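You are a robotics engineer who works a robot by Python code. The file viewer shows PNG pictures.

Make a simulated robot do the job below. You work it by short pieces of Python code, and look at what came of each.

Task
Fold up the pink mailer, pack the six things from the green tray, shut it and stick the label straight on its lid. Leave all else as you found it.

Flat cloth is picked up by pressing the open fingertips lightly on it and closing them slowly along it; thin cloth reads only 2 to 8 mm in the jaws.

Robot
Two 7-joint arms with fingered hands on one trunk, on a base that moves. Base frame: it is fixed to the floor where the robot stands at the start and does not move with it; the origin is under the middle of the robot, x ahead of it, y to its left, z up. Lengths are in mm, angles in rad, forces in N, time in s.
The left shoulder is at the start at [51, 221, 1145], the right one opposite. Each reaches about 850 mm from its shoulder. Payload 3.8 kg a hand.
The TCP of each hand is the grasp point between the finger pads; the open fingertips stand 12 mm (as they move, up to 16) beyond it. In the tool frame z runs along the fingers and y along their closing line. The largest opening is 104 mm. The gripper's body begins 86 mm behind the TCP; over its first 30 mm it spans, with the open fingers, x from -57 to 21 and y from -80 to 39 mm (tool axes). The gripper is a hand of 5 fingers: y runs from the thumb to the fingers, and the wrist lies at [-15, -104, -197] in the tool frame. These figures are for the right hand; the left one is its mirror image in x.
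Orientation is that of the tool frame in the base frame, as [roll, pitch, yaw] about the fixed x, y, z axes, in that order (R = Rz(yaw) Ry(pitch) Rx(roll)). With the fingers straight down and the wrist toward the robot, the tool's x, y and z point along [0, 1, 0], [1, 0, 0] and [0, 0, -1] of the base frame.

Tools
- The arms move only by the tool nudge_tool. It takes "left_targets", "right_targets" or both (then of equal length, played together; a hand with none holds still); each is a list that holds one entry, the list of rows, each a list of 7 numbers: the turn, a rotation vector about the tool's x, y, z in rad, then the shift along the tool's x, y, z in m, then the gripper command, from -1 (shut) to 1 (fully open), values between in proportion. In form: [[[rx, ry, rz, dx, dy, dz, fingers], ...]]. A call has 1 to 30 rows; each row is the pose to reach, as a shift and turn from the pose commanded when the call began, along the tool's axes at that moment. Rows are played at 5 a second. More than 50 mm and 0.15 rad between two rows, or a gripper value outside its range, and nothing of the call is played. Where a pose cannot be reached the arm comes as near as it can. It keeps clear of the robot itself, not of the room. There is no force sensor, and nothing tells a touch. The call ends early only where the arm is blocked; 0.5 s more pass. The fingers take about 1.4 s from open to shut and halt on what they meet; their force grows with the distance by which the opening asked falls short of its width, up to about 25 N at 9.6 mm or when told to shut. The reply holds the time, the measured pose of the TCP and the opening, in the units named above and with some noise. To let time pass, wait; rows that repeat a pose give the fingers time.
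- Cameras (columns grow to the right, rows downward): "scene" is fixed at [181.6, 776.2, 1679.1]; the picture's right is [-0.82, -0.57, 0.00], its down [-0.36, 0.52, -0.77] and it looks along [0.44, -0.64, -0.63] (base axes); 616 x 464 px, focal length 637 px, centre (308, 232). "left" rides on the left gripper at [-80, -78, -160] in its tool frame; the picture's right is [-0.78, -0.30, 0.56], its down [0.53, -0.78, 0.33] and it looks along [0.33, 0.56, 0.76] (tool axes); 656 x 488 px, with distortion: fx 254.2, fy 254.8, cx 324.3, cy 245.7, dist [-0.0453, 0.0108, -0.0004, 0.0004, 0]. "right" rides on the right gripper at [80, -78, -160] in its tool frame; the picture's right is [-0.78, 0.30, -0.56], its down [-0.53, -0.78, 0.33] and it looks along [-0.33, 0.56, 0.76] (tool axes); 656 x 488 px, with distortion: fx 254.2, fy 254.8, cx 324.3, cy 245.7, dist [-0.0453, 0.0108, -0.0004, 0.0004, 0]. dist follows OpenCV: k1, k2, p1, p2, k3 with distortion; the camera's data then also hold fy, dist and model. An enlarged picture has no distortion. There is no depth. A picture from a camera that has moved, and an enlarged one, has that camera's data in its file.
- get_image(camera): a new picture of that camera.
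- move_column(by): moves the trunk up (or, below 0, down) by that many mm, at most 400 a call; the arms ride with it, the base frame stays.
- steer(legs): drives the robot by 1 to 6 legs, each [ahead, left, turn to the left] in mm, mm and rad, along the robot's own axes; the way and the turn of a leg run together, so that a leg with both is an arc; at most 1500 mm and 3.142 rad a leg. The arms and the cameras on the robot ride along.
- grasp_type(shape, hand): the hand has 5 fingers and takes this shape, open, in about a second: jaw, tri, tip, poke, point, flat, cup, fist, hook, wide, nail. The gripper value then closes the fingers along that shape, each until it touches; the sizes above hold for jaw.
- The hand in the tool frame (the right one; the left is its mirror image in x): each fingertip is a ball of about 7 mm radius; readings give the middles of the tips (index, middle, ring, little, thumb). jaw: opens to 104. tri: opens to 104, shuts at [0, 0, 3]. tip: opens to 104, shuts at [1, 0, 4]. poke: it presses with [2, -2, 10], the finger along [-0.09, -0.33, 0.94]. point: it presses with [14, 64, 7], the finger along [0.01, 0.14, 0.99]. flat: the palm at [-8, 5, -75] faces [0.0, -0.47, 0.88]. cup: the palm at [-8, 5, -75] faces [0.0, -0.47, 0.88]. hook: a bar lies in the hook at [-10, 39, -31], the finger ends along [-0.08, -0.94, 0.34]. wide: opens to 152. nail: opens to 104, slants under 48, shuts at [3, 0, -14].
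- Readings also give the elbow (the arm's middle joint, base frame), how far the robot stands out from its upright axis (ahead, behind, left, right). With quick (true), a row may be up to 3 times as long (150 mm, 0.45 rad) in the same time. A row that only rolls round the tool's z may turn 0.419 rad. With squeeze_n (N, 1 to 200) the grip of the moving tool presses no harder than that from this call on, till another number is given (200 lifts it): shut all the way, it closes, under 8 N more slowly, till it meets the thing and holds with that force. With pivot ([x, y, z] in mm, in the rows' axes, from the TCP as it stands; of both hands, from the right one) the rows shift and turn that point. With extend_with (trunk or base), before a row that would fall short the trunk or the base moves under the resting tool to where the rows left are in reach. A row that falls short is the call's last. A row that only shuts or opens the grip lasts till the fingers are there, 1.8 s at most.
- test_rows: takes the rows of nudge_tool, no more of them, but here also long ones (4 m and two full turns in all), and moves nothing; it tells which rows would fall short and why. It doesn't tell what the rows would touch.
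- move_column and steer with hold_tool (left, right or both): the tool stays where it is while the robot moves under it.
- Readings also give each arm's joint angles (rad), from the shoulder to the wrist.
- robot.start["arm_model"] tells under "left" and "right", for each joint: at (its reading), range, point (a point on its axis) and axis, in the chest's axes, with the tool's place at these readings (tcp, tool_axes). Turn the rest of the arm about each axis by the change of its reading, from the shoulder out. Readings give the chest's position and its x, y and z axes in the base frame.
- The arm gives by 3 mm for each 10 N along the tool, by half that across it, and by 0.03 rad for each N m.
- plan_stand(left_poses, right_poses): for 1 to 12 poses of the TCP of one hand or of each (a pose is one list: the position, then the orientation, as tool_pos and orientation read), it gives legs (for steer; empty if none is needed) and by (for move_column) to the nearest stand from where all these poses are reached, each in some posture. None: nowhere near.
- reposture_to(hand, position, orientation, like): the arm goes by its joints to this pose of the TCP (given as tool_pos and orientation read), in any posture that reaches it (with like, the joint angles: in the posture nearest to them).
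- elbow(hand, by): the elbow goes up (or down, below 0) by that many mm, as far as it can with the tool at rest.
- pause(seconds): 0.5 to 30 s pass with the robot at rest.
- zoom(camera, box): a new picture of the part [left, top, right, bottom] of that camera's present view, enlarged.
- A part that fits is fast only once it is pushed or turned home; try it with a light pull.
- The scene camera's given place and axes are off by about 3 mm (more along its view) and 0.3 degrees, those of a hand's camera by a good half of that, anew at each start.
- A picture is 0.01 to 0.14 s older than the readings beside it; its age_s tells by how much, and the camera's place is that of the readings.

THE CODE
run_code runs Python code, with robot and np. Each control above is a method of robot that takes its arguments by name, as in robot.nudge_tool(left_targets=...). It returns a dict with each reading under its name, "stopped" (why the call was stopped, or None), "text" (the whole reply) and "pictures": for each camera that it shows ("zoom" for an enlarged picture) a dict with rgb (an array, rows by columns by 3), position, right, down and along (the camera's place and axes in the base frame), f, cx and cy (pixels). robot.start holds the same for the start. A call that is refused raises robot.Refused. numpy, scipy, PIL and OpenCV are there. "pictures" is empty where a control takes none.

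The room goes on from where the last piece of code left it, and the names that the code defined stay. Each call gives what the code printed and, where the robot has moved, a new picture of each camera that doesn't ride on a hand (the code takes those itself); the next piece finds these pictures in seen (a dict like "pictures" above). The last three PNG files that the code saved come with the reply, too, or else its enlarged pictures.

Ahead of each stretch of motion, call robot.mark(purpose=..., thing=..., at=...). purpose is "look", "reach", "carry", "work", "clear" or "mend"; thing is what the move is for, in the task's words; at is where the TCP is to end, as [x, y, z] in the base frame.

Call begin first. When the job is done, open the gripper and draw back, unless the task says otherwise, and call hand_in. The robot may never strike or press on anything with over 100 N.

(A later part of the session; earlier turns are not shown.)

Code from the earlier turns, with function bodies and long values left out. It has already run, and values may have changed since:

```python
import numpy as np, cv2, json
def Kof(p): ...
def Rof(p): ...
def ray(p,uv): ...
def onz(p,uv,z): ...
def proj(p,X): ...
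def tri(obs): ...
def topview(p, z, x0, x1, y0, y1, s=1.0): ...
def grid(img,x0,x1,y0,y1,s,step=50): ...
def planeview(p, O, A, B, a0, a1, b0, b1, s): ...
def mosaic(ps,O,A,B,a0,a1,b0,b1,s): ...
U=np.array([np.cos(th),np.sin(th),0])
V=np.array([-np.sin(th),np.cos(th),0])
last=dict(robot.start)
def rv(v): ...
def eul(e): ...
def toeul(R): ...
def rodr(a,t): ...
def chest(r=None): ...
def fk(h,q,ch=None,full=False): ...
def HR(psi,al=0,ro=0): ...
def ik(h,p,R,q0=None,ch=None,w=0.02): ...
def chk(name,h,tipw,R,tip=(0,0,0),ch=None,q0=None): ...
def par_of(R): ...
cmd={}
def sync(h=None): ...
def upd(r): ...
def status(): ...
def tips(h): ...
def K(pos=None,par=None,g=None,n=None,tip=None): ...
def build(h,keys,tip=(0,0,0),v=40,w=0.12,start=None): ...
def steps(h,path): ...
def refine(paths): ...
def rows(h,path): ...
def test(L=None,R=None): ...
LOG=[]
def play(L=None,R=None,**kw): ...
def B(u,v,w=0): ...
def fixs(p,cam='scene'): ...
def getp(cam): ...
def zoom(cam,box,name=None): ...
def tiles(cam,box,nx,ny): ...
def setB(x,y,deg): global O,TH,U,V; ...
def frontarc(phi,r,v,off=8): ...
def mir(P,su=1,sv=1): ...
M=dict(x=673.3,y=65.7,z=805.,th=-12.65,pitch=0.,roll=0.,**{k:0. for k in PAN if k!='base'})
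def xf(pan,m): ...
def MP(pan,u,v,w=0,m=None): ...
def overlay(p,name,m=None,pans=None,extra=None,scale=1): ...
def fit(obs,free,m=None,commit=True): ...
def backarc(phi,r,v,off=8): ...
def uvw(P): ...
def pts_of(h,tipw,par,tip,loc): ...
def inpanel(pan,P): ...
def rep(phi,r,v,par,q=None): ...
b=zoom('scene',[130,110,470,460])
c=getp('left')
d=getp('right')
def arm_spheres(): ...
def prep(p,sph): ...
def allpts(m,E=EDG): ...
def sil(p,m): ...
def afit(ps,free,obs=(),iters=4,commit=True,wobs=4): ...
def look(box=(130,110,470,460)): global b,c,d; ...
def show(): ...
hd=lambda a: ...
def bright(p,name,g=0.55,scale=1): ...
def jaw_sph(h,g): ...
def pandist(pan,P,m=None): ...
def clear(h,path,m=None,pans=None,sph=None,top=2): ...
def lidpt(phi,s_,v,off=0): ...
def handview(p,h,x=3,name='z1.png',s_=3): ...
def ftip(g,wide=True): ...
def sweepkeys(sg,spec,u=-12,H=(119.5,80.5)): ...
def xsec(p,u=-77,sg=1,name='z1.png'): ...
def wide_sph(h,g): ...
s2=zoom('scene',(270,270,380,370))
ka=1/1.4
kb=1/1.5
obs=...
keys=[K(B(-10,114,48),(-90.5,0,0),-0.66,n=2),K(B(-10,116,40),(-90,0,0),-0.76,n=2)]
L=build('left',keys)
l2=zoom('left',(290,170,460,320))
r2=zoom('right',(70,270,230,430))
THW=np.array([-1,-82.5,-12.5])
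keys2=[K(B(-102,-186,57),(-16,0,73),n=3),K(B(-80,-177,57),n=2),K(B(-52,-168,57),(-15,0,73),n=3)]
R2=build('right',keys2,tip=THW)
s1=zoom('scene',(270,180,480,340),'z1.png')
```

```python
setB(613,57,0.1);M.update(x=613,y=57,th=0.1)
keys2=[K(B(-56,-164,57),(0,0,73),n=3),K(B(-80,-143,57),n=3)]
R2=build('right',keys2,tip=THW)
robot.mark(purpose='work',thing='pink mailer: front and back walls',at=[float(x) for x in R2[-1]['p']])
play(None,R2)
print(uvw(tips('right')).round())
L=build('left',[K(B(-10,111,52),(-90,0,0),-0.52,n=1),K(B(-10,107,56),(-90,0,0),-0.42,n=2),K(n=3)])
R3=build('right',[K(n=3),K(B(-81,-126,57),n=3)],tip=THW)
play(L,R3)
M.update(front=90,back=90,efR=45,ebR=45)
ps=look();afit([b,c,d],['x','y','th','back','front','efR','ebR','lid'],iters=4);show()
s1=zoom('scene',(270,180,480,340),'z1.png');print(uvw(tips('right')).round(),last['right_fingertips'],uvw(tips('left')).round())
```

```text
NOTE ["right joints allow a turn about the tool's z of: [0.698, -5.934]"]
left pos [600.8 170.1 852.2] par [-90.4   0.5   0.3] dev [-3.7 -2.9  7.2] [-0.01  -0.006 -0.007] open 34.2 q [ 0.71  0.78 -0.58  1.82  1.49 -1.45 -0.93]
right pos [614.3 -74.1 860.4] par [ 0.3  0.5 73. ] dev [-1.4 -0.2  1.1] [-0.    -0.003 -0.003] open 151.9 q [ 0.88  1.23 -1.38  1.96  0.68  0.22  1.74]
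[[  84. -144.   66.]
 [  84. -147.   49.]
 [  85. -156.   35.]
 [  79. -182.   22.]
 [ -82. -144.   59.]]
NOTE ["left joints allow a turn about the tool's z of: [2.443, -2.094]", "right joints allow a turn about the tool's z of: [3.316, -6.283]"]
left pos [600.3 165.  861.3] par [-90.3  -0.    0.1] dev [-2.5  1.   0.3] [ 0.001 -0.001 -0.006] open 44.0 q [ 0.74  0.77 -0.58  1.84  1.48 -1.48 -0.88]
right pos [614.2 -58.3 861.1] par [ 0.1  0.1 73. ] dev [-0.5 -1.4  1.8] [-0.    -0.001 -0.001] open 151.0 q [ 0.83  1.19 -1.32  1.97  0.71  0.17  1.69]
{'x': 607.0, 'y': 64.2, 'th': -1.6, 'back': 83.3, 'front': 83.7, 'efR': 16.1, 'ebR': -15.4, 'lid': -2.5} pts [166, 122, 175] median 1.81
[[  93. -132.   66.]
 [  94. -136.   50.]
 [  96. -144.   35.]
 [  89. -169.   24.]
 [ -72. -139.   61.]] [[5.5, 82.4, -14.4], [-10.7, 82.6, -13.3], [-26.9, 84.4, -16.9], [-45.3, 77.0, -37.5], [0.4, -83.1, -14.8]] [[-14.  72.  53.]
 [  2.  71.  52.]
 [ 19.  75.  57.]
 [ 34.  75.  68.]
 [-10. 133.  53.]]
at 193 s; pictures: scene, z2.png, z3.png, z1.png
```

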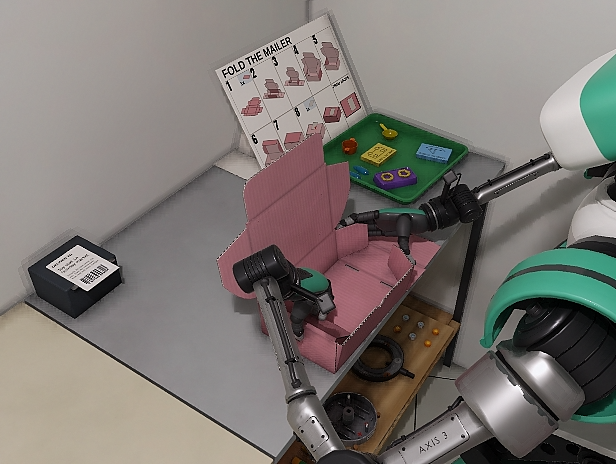

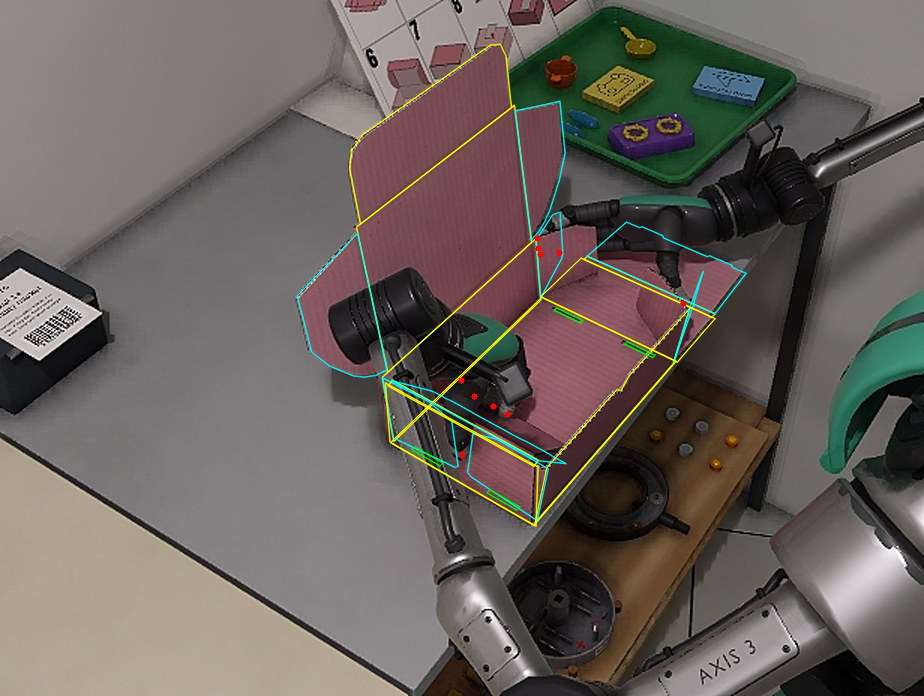

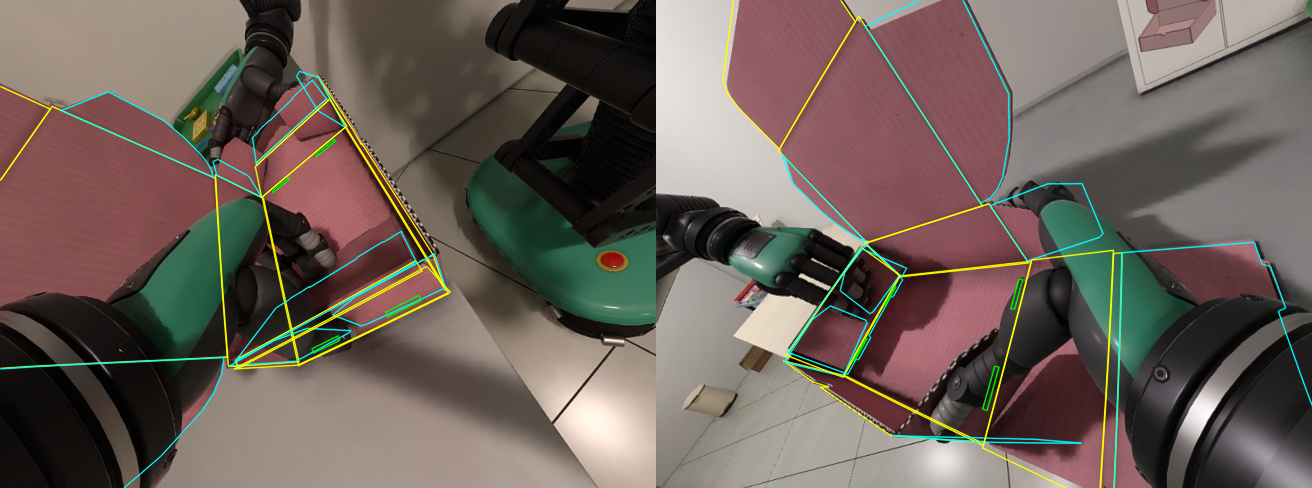

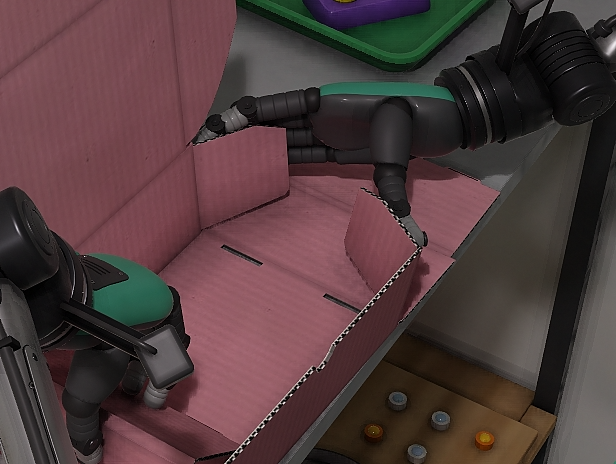

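```python
setB(611,60,-0.5)
L=build('left',[K((604,171,853),(-90,0,0),-0.6,n=2),K((604.5,173,847),(-90,0,0),-0.74,n=2)])
t0=cmd['right']['p']+cmd['right']['R']@THW
R3=build('right',[K(t0+[-3,-7,0],(-2,0,73),n=2),K(t0+[-5,-9,0],(-3,0,73),n=2)],tip=THW)
robot.mark(purpose='mend',thing='pink mailer: front and back walls',at=[float(x) for x in R3[-1]['p']])
play(L,R3)
M.update(front=83,back=82,efR=65,ebR=45,lid=-1,sL=55,iL=85)
s1=zoom('scene',(270,180,480,390),'z1.png')
r2=zoom('right',(180,170,480,488));bright(r2,'z3.png',0.6,scale=1.5)
l2=zoom('left',(190,40,470,320));bright(l2,'z2.png',0.7,scale=1.5);
```

```text
NOTE ["left joints allow a turn about the tool's z of: [2.443, -2.094]", "right joints allow a turn about the tool's z of: [3.316, -6.283]"]
left pos [601.4 171.1 852.7] par [-90.6   0.2   0.4] dev [-3.1 -1.9  5.7] [-0.004 -0.007 -0.01 ] open 25.9 q [ 0.72  0.78 -0.58  1.82  1.49 -1.46 -0.92]
right pos [608.2 -71.1 860.2] par [-2.6  0.5 72.9] dev [-2.  -0.9  0.9] [-0.001 -0.002 -0.001] open 151.7 q [ 0.63  1.22 -1.13  2.01  0.82  0.14  1.55]
at 194 s; pictures: scene, z1.png, z3.png, z2.png
```

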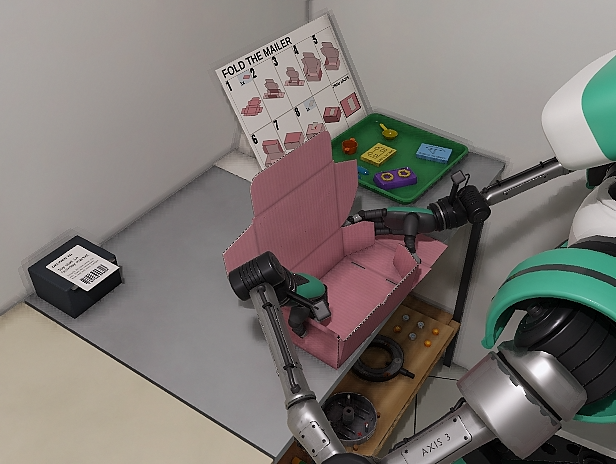

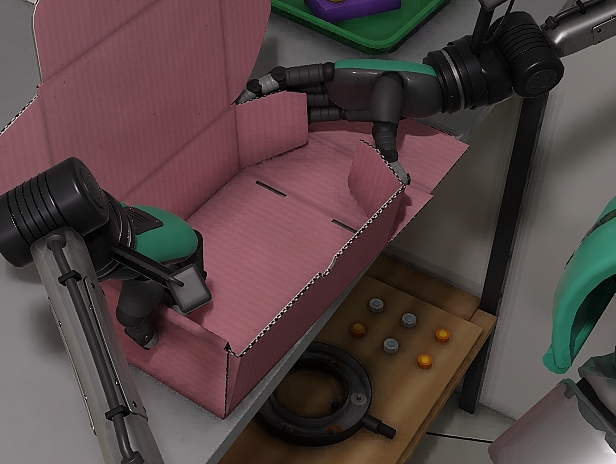

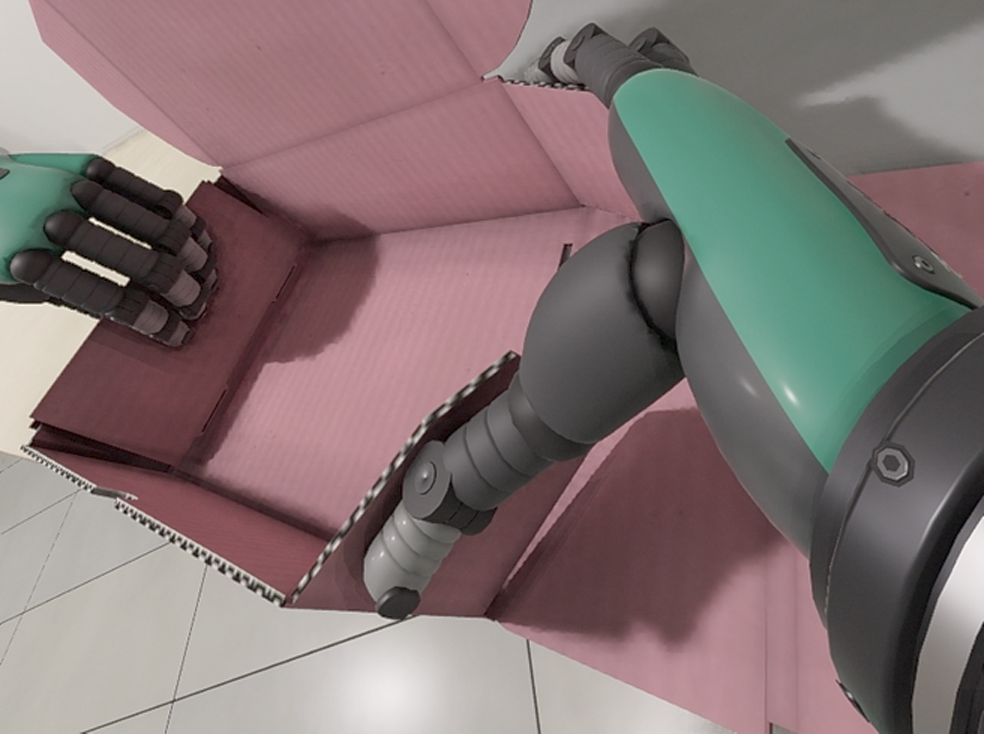

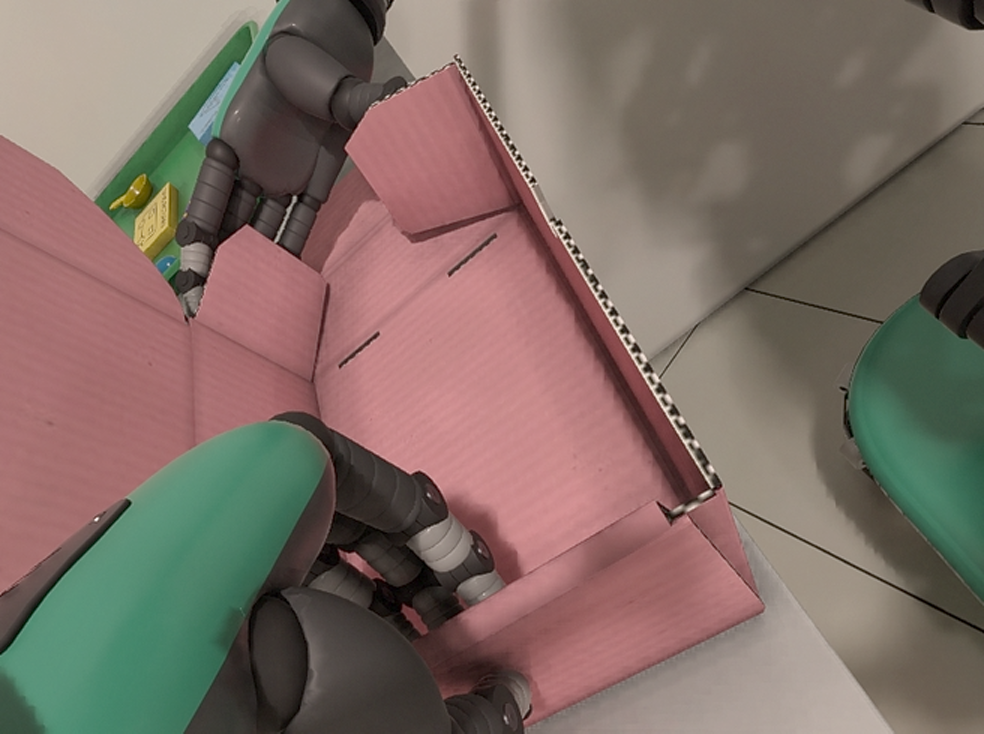

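```python
kb=1/1.5
obs=[(l2,'oL',(-80.5,123.5,-2),(764*kb,610*kb)),(l2,'front',(-156.5,120,-2),(722*kb,487*kb)),(l2,'front',(-156.5,-120,-1),(457*kb,57*kb)),(l2,'back',(157,-120,0),(191*kb,320*kb)),(l2,'base',(42,-116.5,0),(360*kb,350*kb)),(l2,'base',(-42,-116.5,0),(472*kb,255*kb)),(l2,'efR',(-139,-195,0),(346*kb,147*kb)),(l2,'ebR',(139,-195,0),(248*kb,226*kb)),(l2,'iL',(-77,207.5,-2),(659*kb,500*kb)),
(r2,'front',(-156.5,-120,-2),(284*kb,604*kb)),(r2,'front',(-79,-120,-2),(490*kb,618*kb)),(r2,'front',(-156.5,120,-2),(22*kb,447*kb)),(r2,'back',(157,-120,0),(500*kb,82*kb)),(r2,'efR',(-139,-195,-1),(514*kb,354*kb)),(r2,'iL',(-73.5,283.5,-2),(178*kb,468*kb)),(r2,'iL',(-77,207.5,-2),(31*kb,416*kb)),(r2,'iL',(77,207.5,-2),(203*kb,182*kb)),
(s1,'oL',(-80.5,123.5,-2),(224,416)),(s1,'front',(-156.5,120,-2),(241,356)),(s1,'front',(-156.5,-120,-2),(406,185)),(s1,'base',(42,-116.5,0),(271,188)),(s1,'iR',(-73.5,-283.5,0),(470,146)),(s1,'ebR',(139,-195,0),(306,94)),(s1,'back',(157,-120,0),(236,105))]
fit(obs,['x','y','th','oL','sL','iL','front','back','efR','ebR'])
print(uvw(tips('right')).round(),uvw(tips('left')).round(),inpanel('ebR',tips('right')).round(),inpanel('efR',tips('right')[4]).round())
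ps=look();show()
```

```text
{'x': 608.4, 'y': 50.2, 'th': -3.4, 'oL': 88.5, 'sL': 76.7, 'iL': 70.1, 'front': 83.0, 'back': 83.7, 'efR': 58.2, 'ebR': 24.8} res mm [2.4 4.  3.5 1.7 2.6 2.  1.4 1.1 3.4 3.8 4.  4.5 2.9 1.4 1.  3.9 1.3 1.4 1.8 1.8 1.2 1.3 2.6 3.3]
[[  90. -132.   66.]
 [  91. -136.   49.]
 [  91. -145.   33.]
 [  86. -170.   23.]
 [ -76. -136.   60.]] [[-18. 103.  45.]
 [ -2. 103.  46.]
 [ 14. 104.  48.]
 [ 30. 103.  60.]
 [-14. 132.  48.]] [[ 147. -129.   -9.]
 [ 130. -132.  -14.]
 [ 114. -139.  -19.]
 [ 104. -164.  -26.]
 [ 123. -201.  138.]] [-140. -137.   -9.]
at 194 s; pictures: z2.png, z3.png
```

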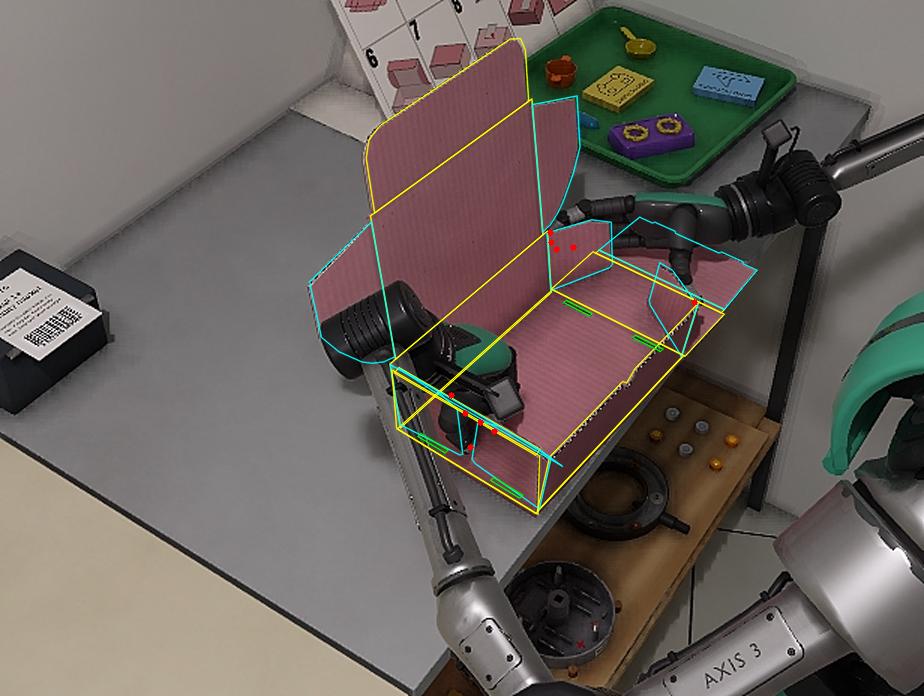

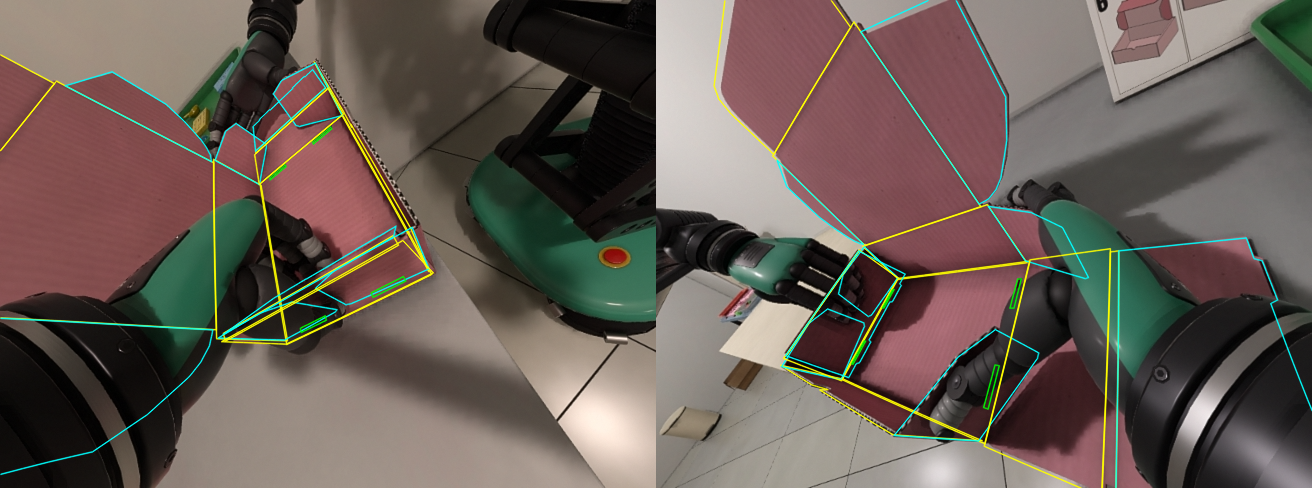

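```python
print(last['left_fingertips'])
r3=zoom('right',(115,235,275,395));q=bright(r3,'z1.png',0.45,scale=1.8)
overlay(q,'z2.png',pans=['iL','sL','base'],scale=1.8,extra=tips('left'))
s2=zoom('scene',(260,260,380,360));bright(s2,'z3.png',0.7,scale=1.4);
```

```text
[[-4.9, 17.4, 3.0], [11.0, 17.9, 2.2], [27.0, 17.7, 0.3], [43.3, 19.0, -11.8], [0.4, -12.0, -0.1]]
at 194 s; pictures: z1.png, z2.png, z3.png
```

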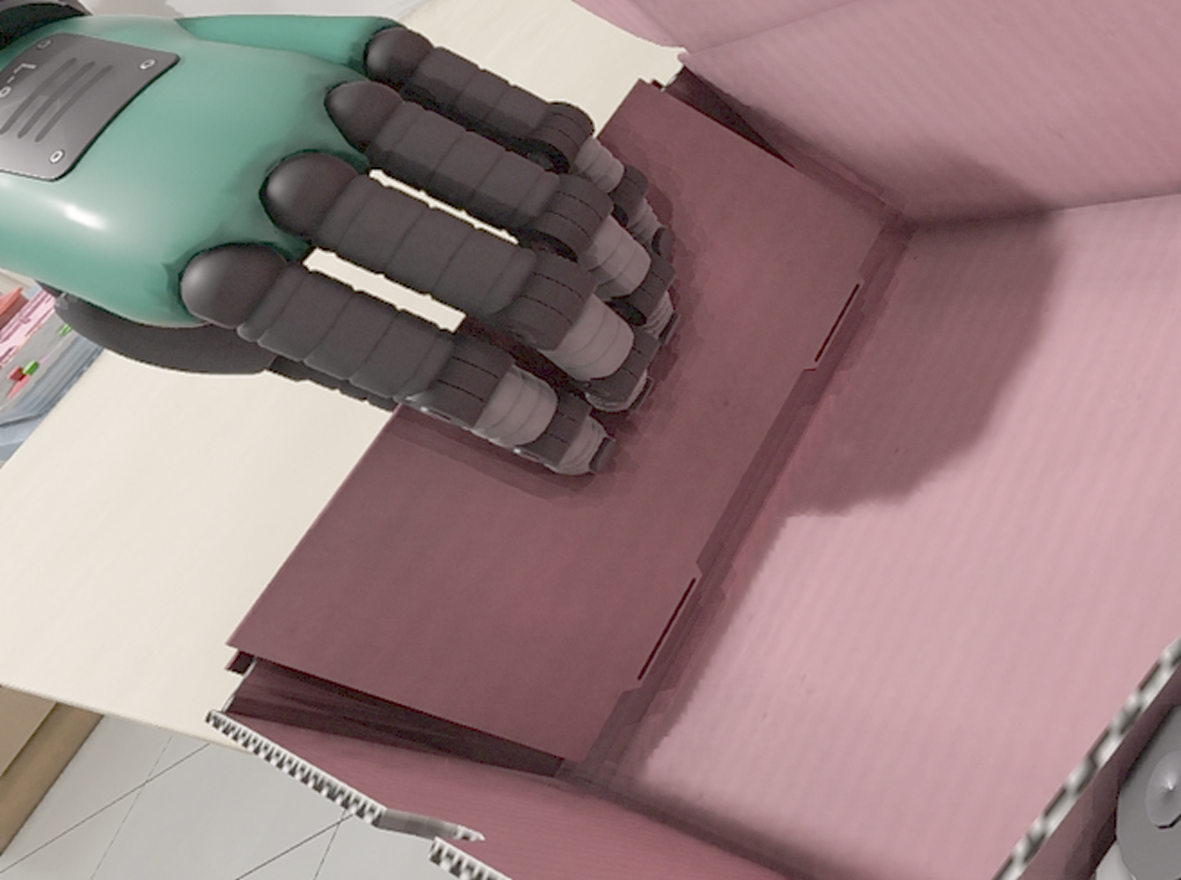

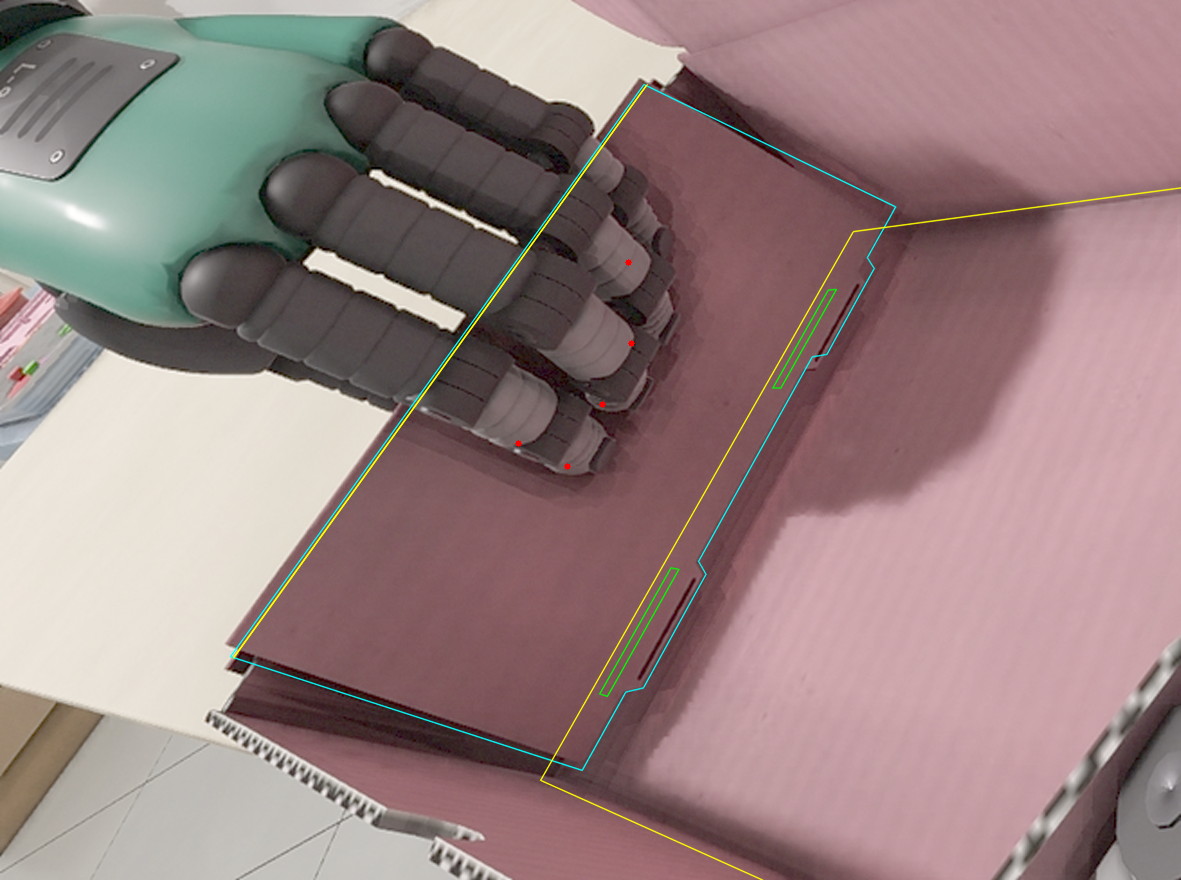

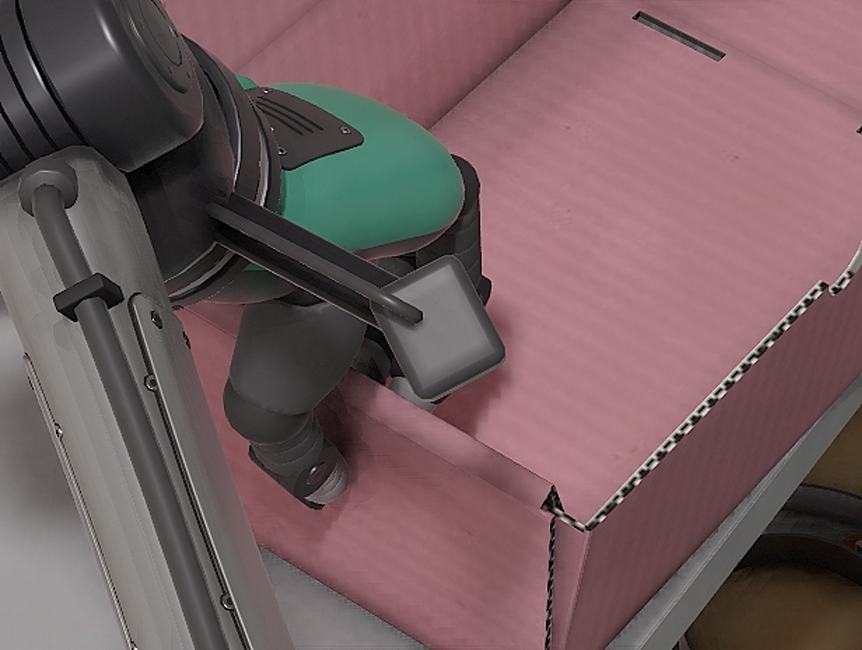

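```python
L=build('left',[K((604.5,172,840),(-91.5,0,0),-0.9,n=2),K((604.5,171.5,830),(-92,0,0),-1.0,n=2),K(n=2)])
robot.mark(purpose='work',thing='pink mailer: left inner wall, tabs into slots',at=[float(x) for x in L[-1]['p']])
play(L,None)
print(last['left_fingertips']);print(LOG[-1][-400:])
r3=zoom('right',(115,235,275,395));q=bright(r3,'z1.png',0.45,scale=1.8)
s2=zoom('scene',(260,260,380,360));bright(s2,'z3.png',0.7,scale=1.4);
l2=zoom('left',(190,40,470,320));bright(l2,'z2.png',0.7,scale=1.5);
```

```text
NOTE ["left joints allow a turn about the tool's z of: [2.443, -2.269]"]
left pos [603.2 168.7 848.6] par [-92.2   0.7   1.3] dev [-1.3 -2.8 18.6] [-0.012 -0.022 -0.003] open 22.6 q [ 0.72  0.77 -0.58  1.81  1.49 -1.45 -0.97]
right pos [606.5 -70.7 860.2] par [-2.6  0.5 72.9] dev [-3.7 -0.5  0.9] [-0.001 -0.002 -0.001] open 151.5 q [ 0.63  1.21 -1.12  2.01  0.82  0.14  1.54]
[[-5.4, 14.2, 1.7], [11.3, 16.2, 1.8], [27.0, 15.7, -1.0], [42.4, 15.9, -11.3], [-1.2, -13.8, 0.9]]
7, 1.213, -1.124, 2.011, 0.82, 0.136, 1.545]
right_elbow: [275.5, -462.3, 1037.8]
left joints allow a turn about the tool's z of: [2.443, -2.269]
trunk travel left (down, up): [-223.0, 233.0]
robot x, y, heading: [150.8, 25.5, -0.003]
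stands out: [551.0, 343.0, 493.0, 559.0]
chest position: [159.6, 23.6, 1150.9]
chest axes: [[0.9901, 0.0001, -0.1404], [0.0, 1.0, 0.0005], [0.1404, -0.0005, 0.9901]]
at 196 s; pictures: scene, z1.png, z3.png, z2.png
```

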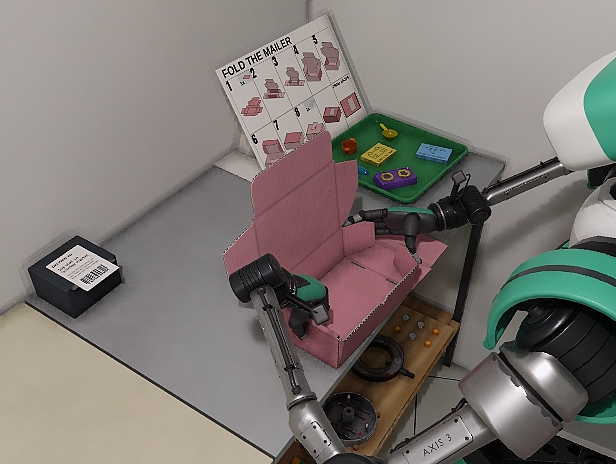

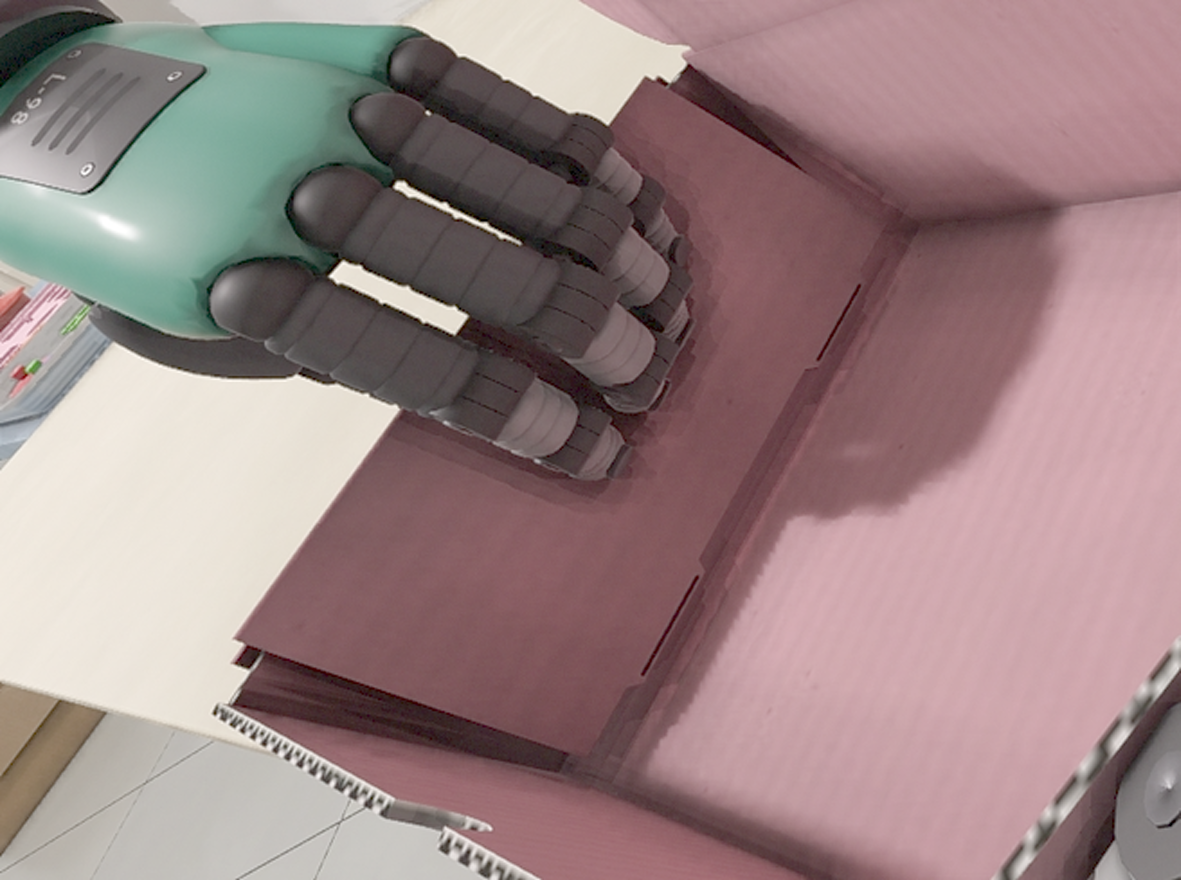

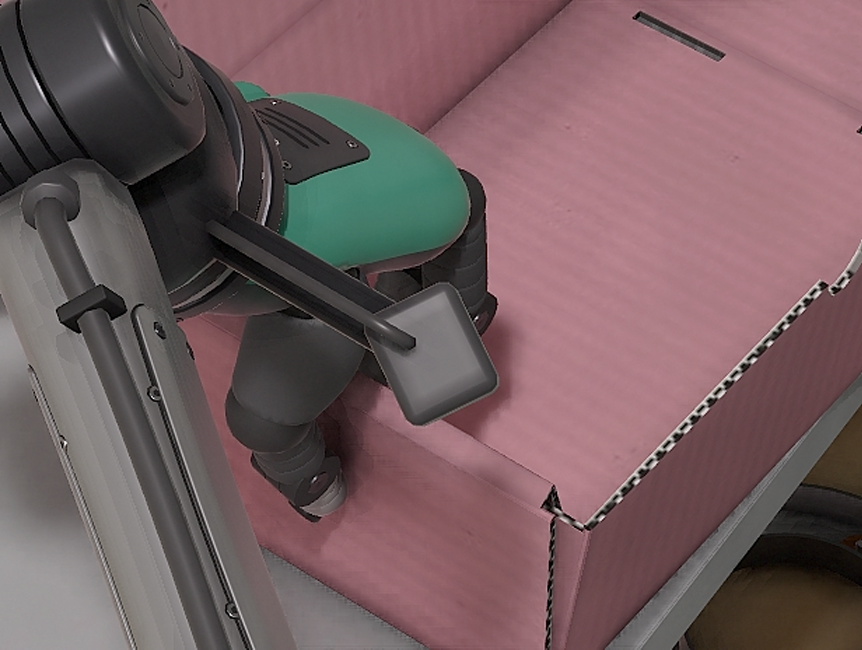

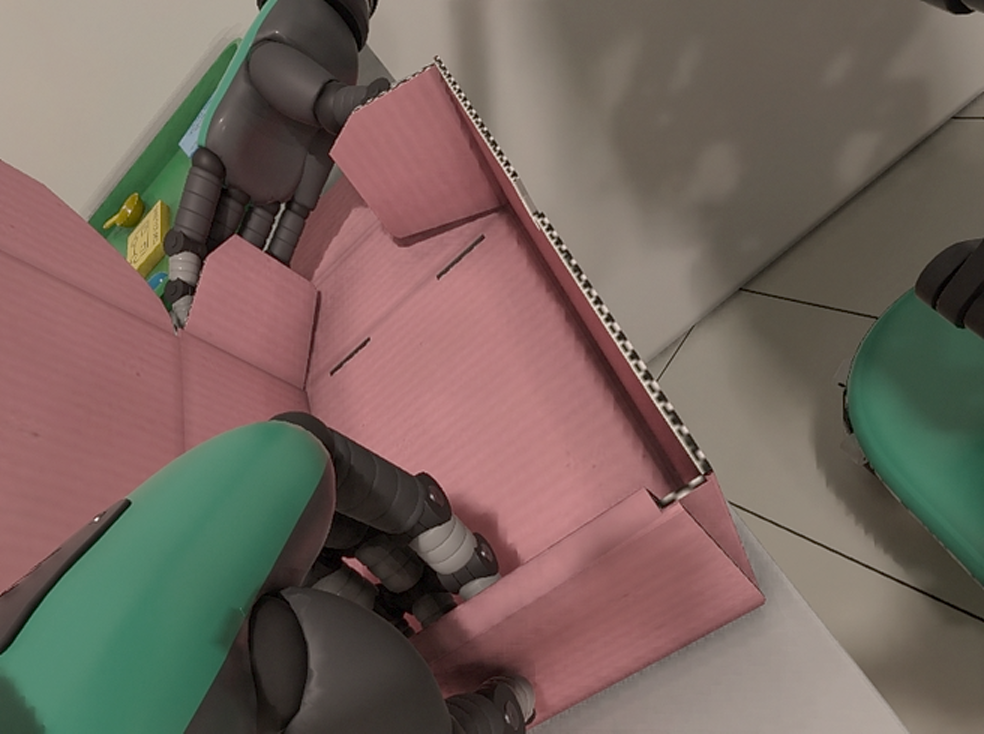

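```python
setB(608.4,50.2,-3.4)
p0=cmd['right']['p'].copy()
L=build('left',[K((604.5,171,846),(-92,0,0),-1.0,n=2),K(n=2),K((604.5,168.5,850),(-92,0,0),-0.57,n=2),K(n=3)])
R3=build('right',[K(p0-6*U+5*V,(-3,0,73),1.0,n=2),K(p0-6*U+1*V,None,0.82,n=2),K(n=2),K(p0-6*U-2*V,None,0.70,n=2),K(n=1)])
robot.mark(purpose='mend',thing='pink mailer: front and back walls',at=[float(x) for x in R3[-1]['p']])
play(L,R3)
print(last['left_fingertips'],last['right_fingertips'])
s1=zoom('scene',(270,180,480,390),'z1.png')
r2=zoom('right',(110,170,480,488));bright(r2,'z3.png',0.6,scale=1.5)
l2=zoom('left',(190,40,470,320));bright(l2,'z2.png',0.7,scale=1.5);
```

```text
NOTE ["left joints allow a turn about the tool's z of: [2.443, -2.269]", "right joints allow a turn about the tool's z of: [3.316, -6.283]"]
left pos [602.2 169.2 849.6] par [-92.2  -0.2   0.3] dev [-2.3  0.7 -0.4] [ 0.003 -0.006 -0.004] open 31.7 q [ 0.72  0.77 -0.59  1.82  1.49 -1.47 -0.95]
right pos [601.3 -72.6 860.3] par [-2.9  0.1 72.7] dev [-2.8 -0.7  1. ] [-0.005 -0.001  0.   ] open 145.4 q [ 0.58  1.23 -1.09  2.03  0.83  0.14  1.52]
[[-4.7, 20.5, 3.1], [10.9, 23.2, 3.2], [27.2, 21.1, 0.2], [42.0, 20.4, -12.7], [-0.1, -19.7, 2.6]] [[6.4, 78.4, -11.2], [-10.4, 77.7, -10.3], [-28.9, 78.7, -13.4], [-46.3, 77.4, -38.6], [0.2, -78.1, -9.8]]
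at 199 s; pictures: scene, z1.png, z3.png, z2.png
```

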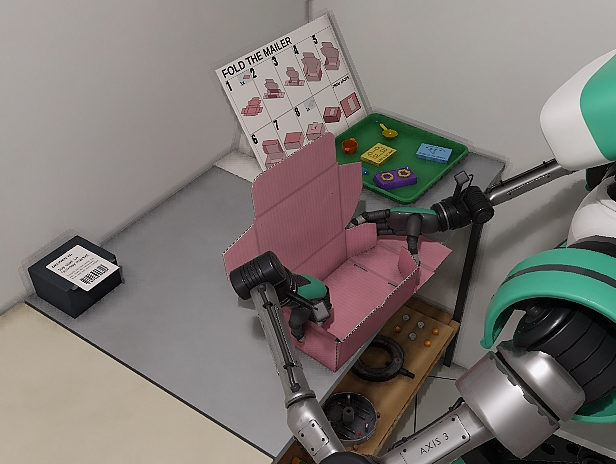

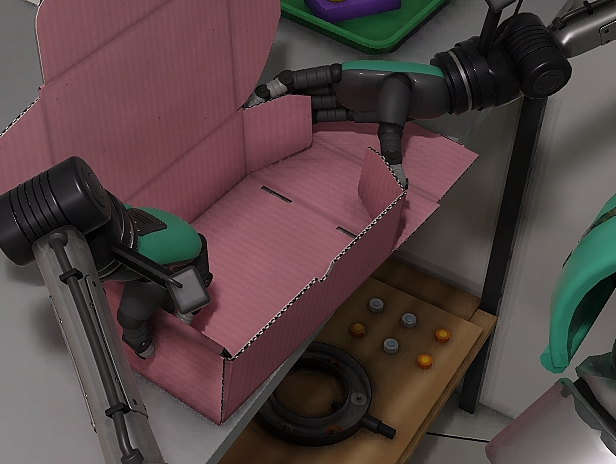

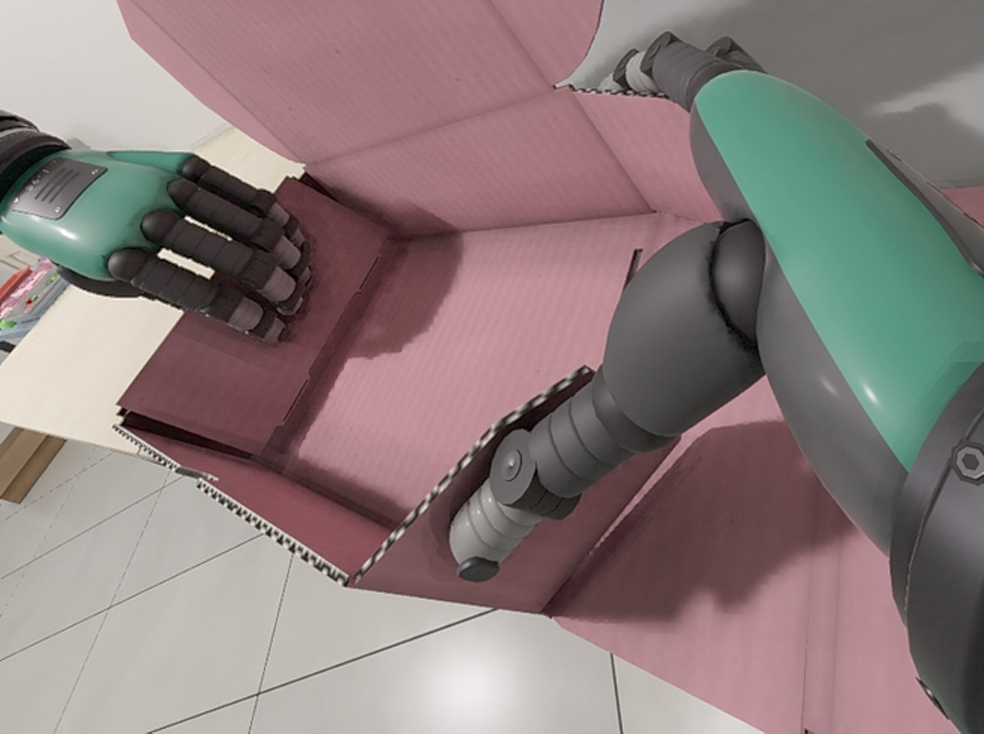

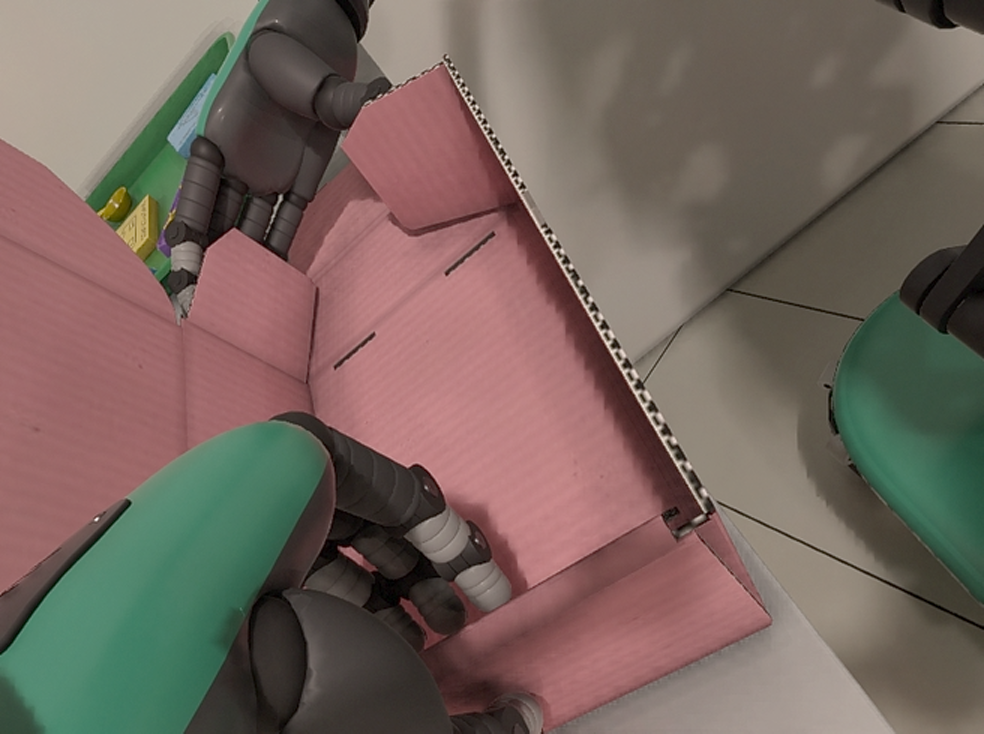

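```python
L=build('left',[K((604.5,170.5,843),(-93,0,0),-0.78,n=2),K((604.5,173,840),(-93.5,0,0),-1.0,n=2),K(n=1)])
robot.mark(purpose='work',thing='pink mailer: left inner wall, tabs into slots',at=[float(x) for x in L[-1]['p']])
play(L,None)
print(last['left_fingertips'],last['right_fingertips'])
r3=zoom('right',(115,235,275,395));q=bright(r3,'z1.png',0.45,scale=1.6)
s1=zoom('scene',(270,180,480,390),'z3.png')
l2=zoom('left',(190,40,470,320));bright(l2,'z2.png',0.7,scale=1.5);
```

```text
NOTE ["left joints allow a turn about the tool's z of: [2.443, -2.269]"]
left pos [602.3 172.4 843.9] par [-93.6  -0.3   0.3] dev [-2.2 -0.6  3.9] [ 0.004 -0.005 -0.001] open 17.4 q [ 0.72  0.77 -0.59  1.79  1.5  -1.48 -0.99]
right pos [600.4 -74.9 860.7] par [-2.9  0.1 72.7] dev [-3.7 -3.   1.4] [-0.005 -0.001  0.   ] open 145.1 q [ 0.59  1.24 -1.1   2.03  0.83  0.14  1.53]
[[-4.3, 12.3, 2.1], [11.1, 13.9, 0.9], [26.8, 14.9, -1.1], [42.1, 13.6, -12.0], [0.1, -6.0, -0.6]] [[5.7, 77.5, -9.5], [-10.4, 77.7, -10.3], [-28.9, 78.7, -13.4], [-46.3, 77.4, -38.6], [0.2, -77.4, -9.9]]
at 200 s; pictures: scene, z1.png, z3.png, z2.png
```

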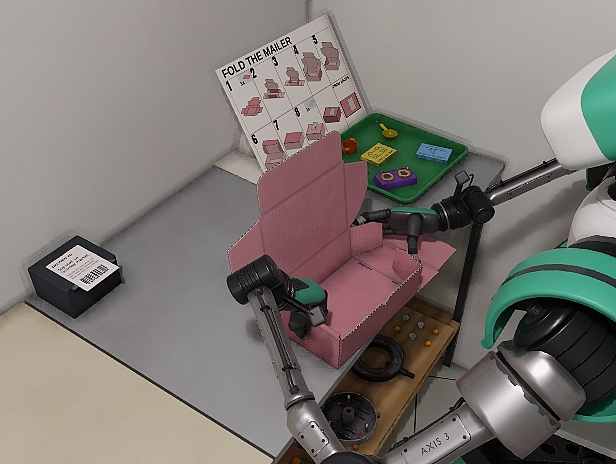

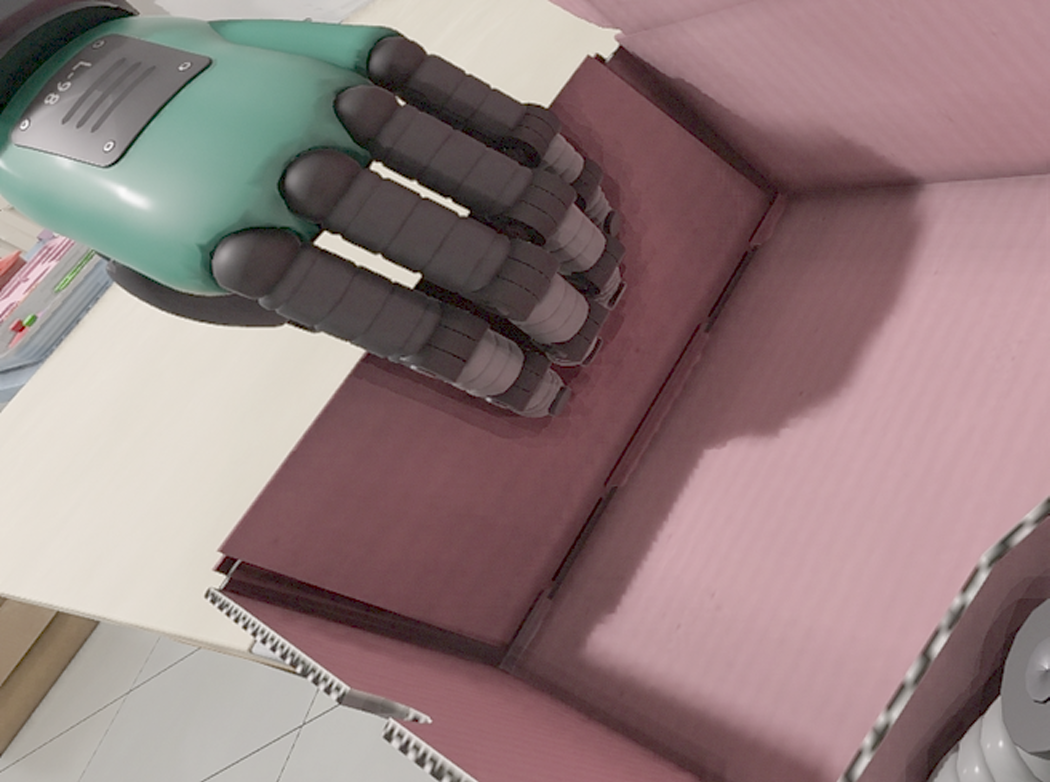

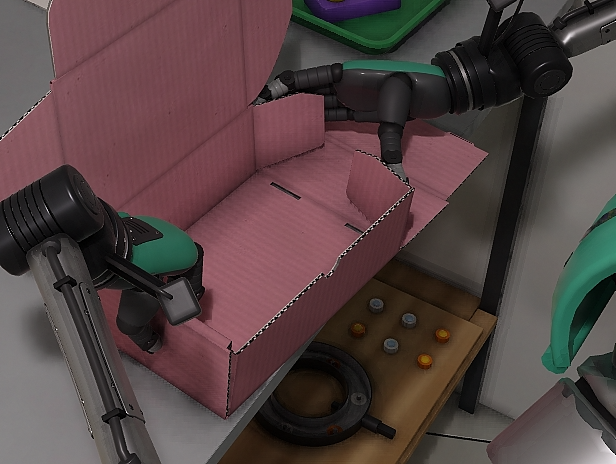

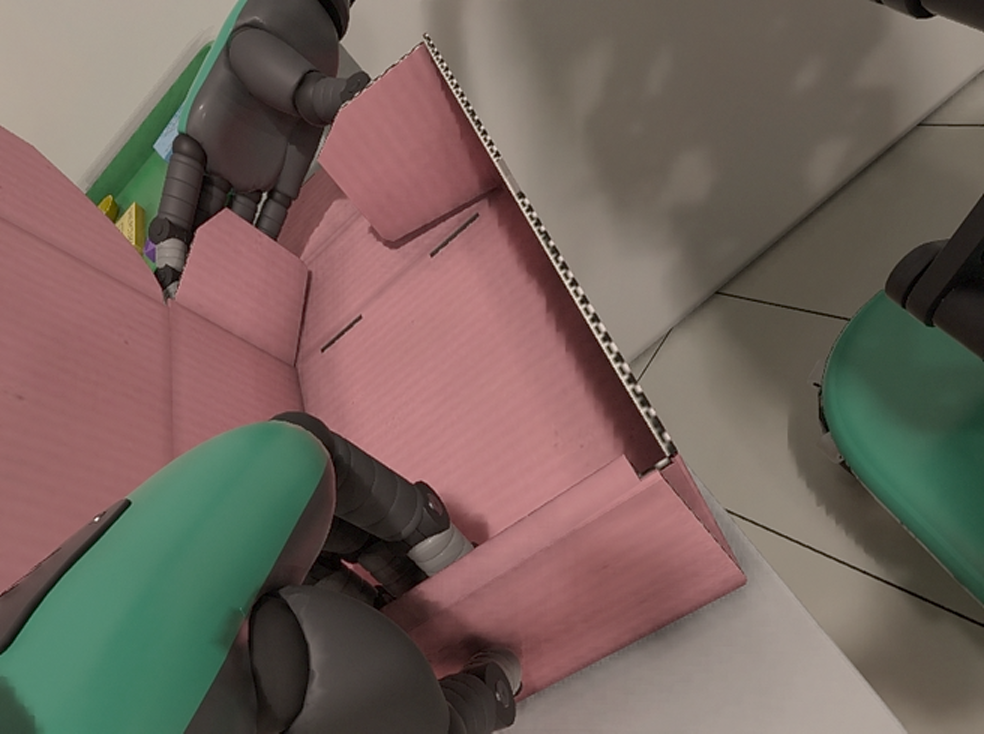

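```python
r3=zoom('right',(195,310,265,380));q=bright(r3,'z1.png',0.4,scale=1.3)
r4=zoom('right',(225,265,295,335));q=bright(r4,'z2.png',0.4,scale=1.3)
s2=zoom('scene',(315,315,375,375));bright(s2,'z3.png',0.7,scale=1.2);
```

```text
at 200 s; pictures: z1.png, z2.png, z3.png
```

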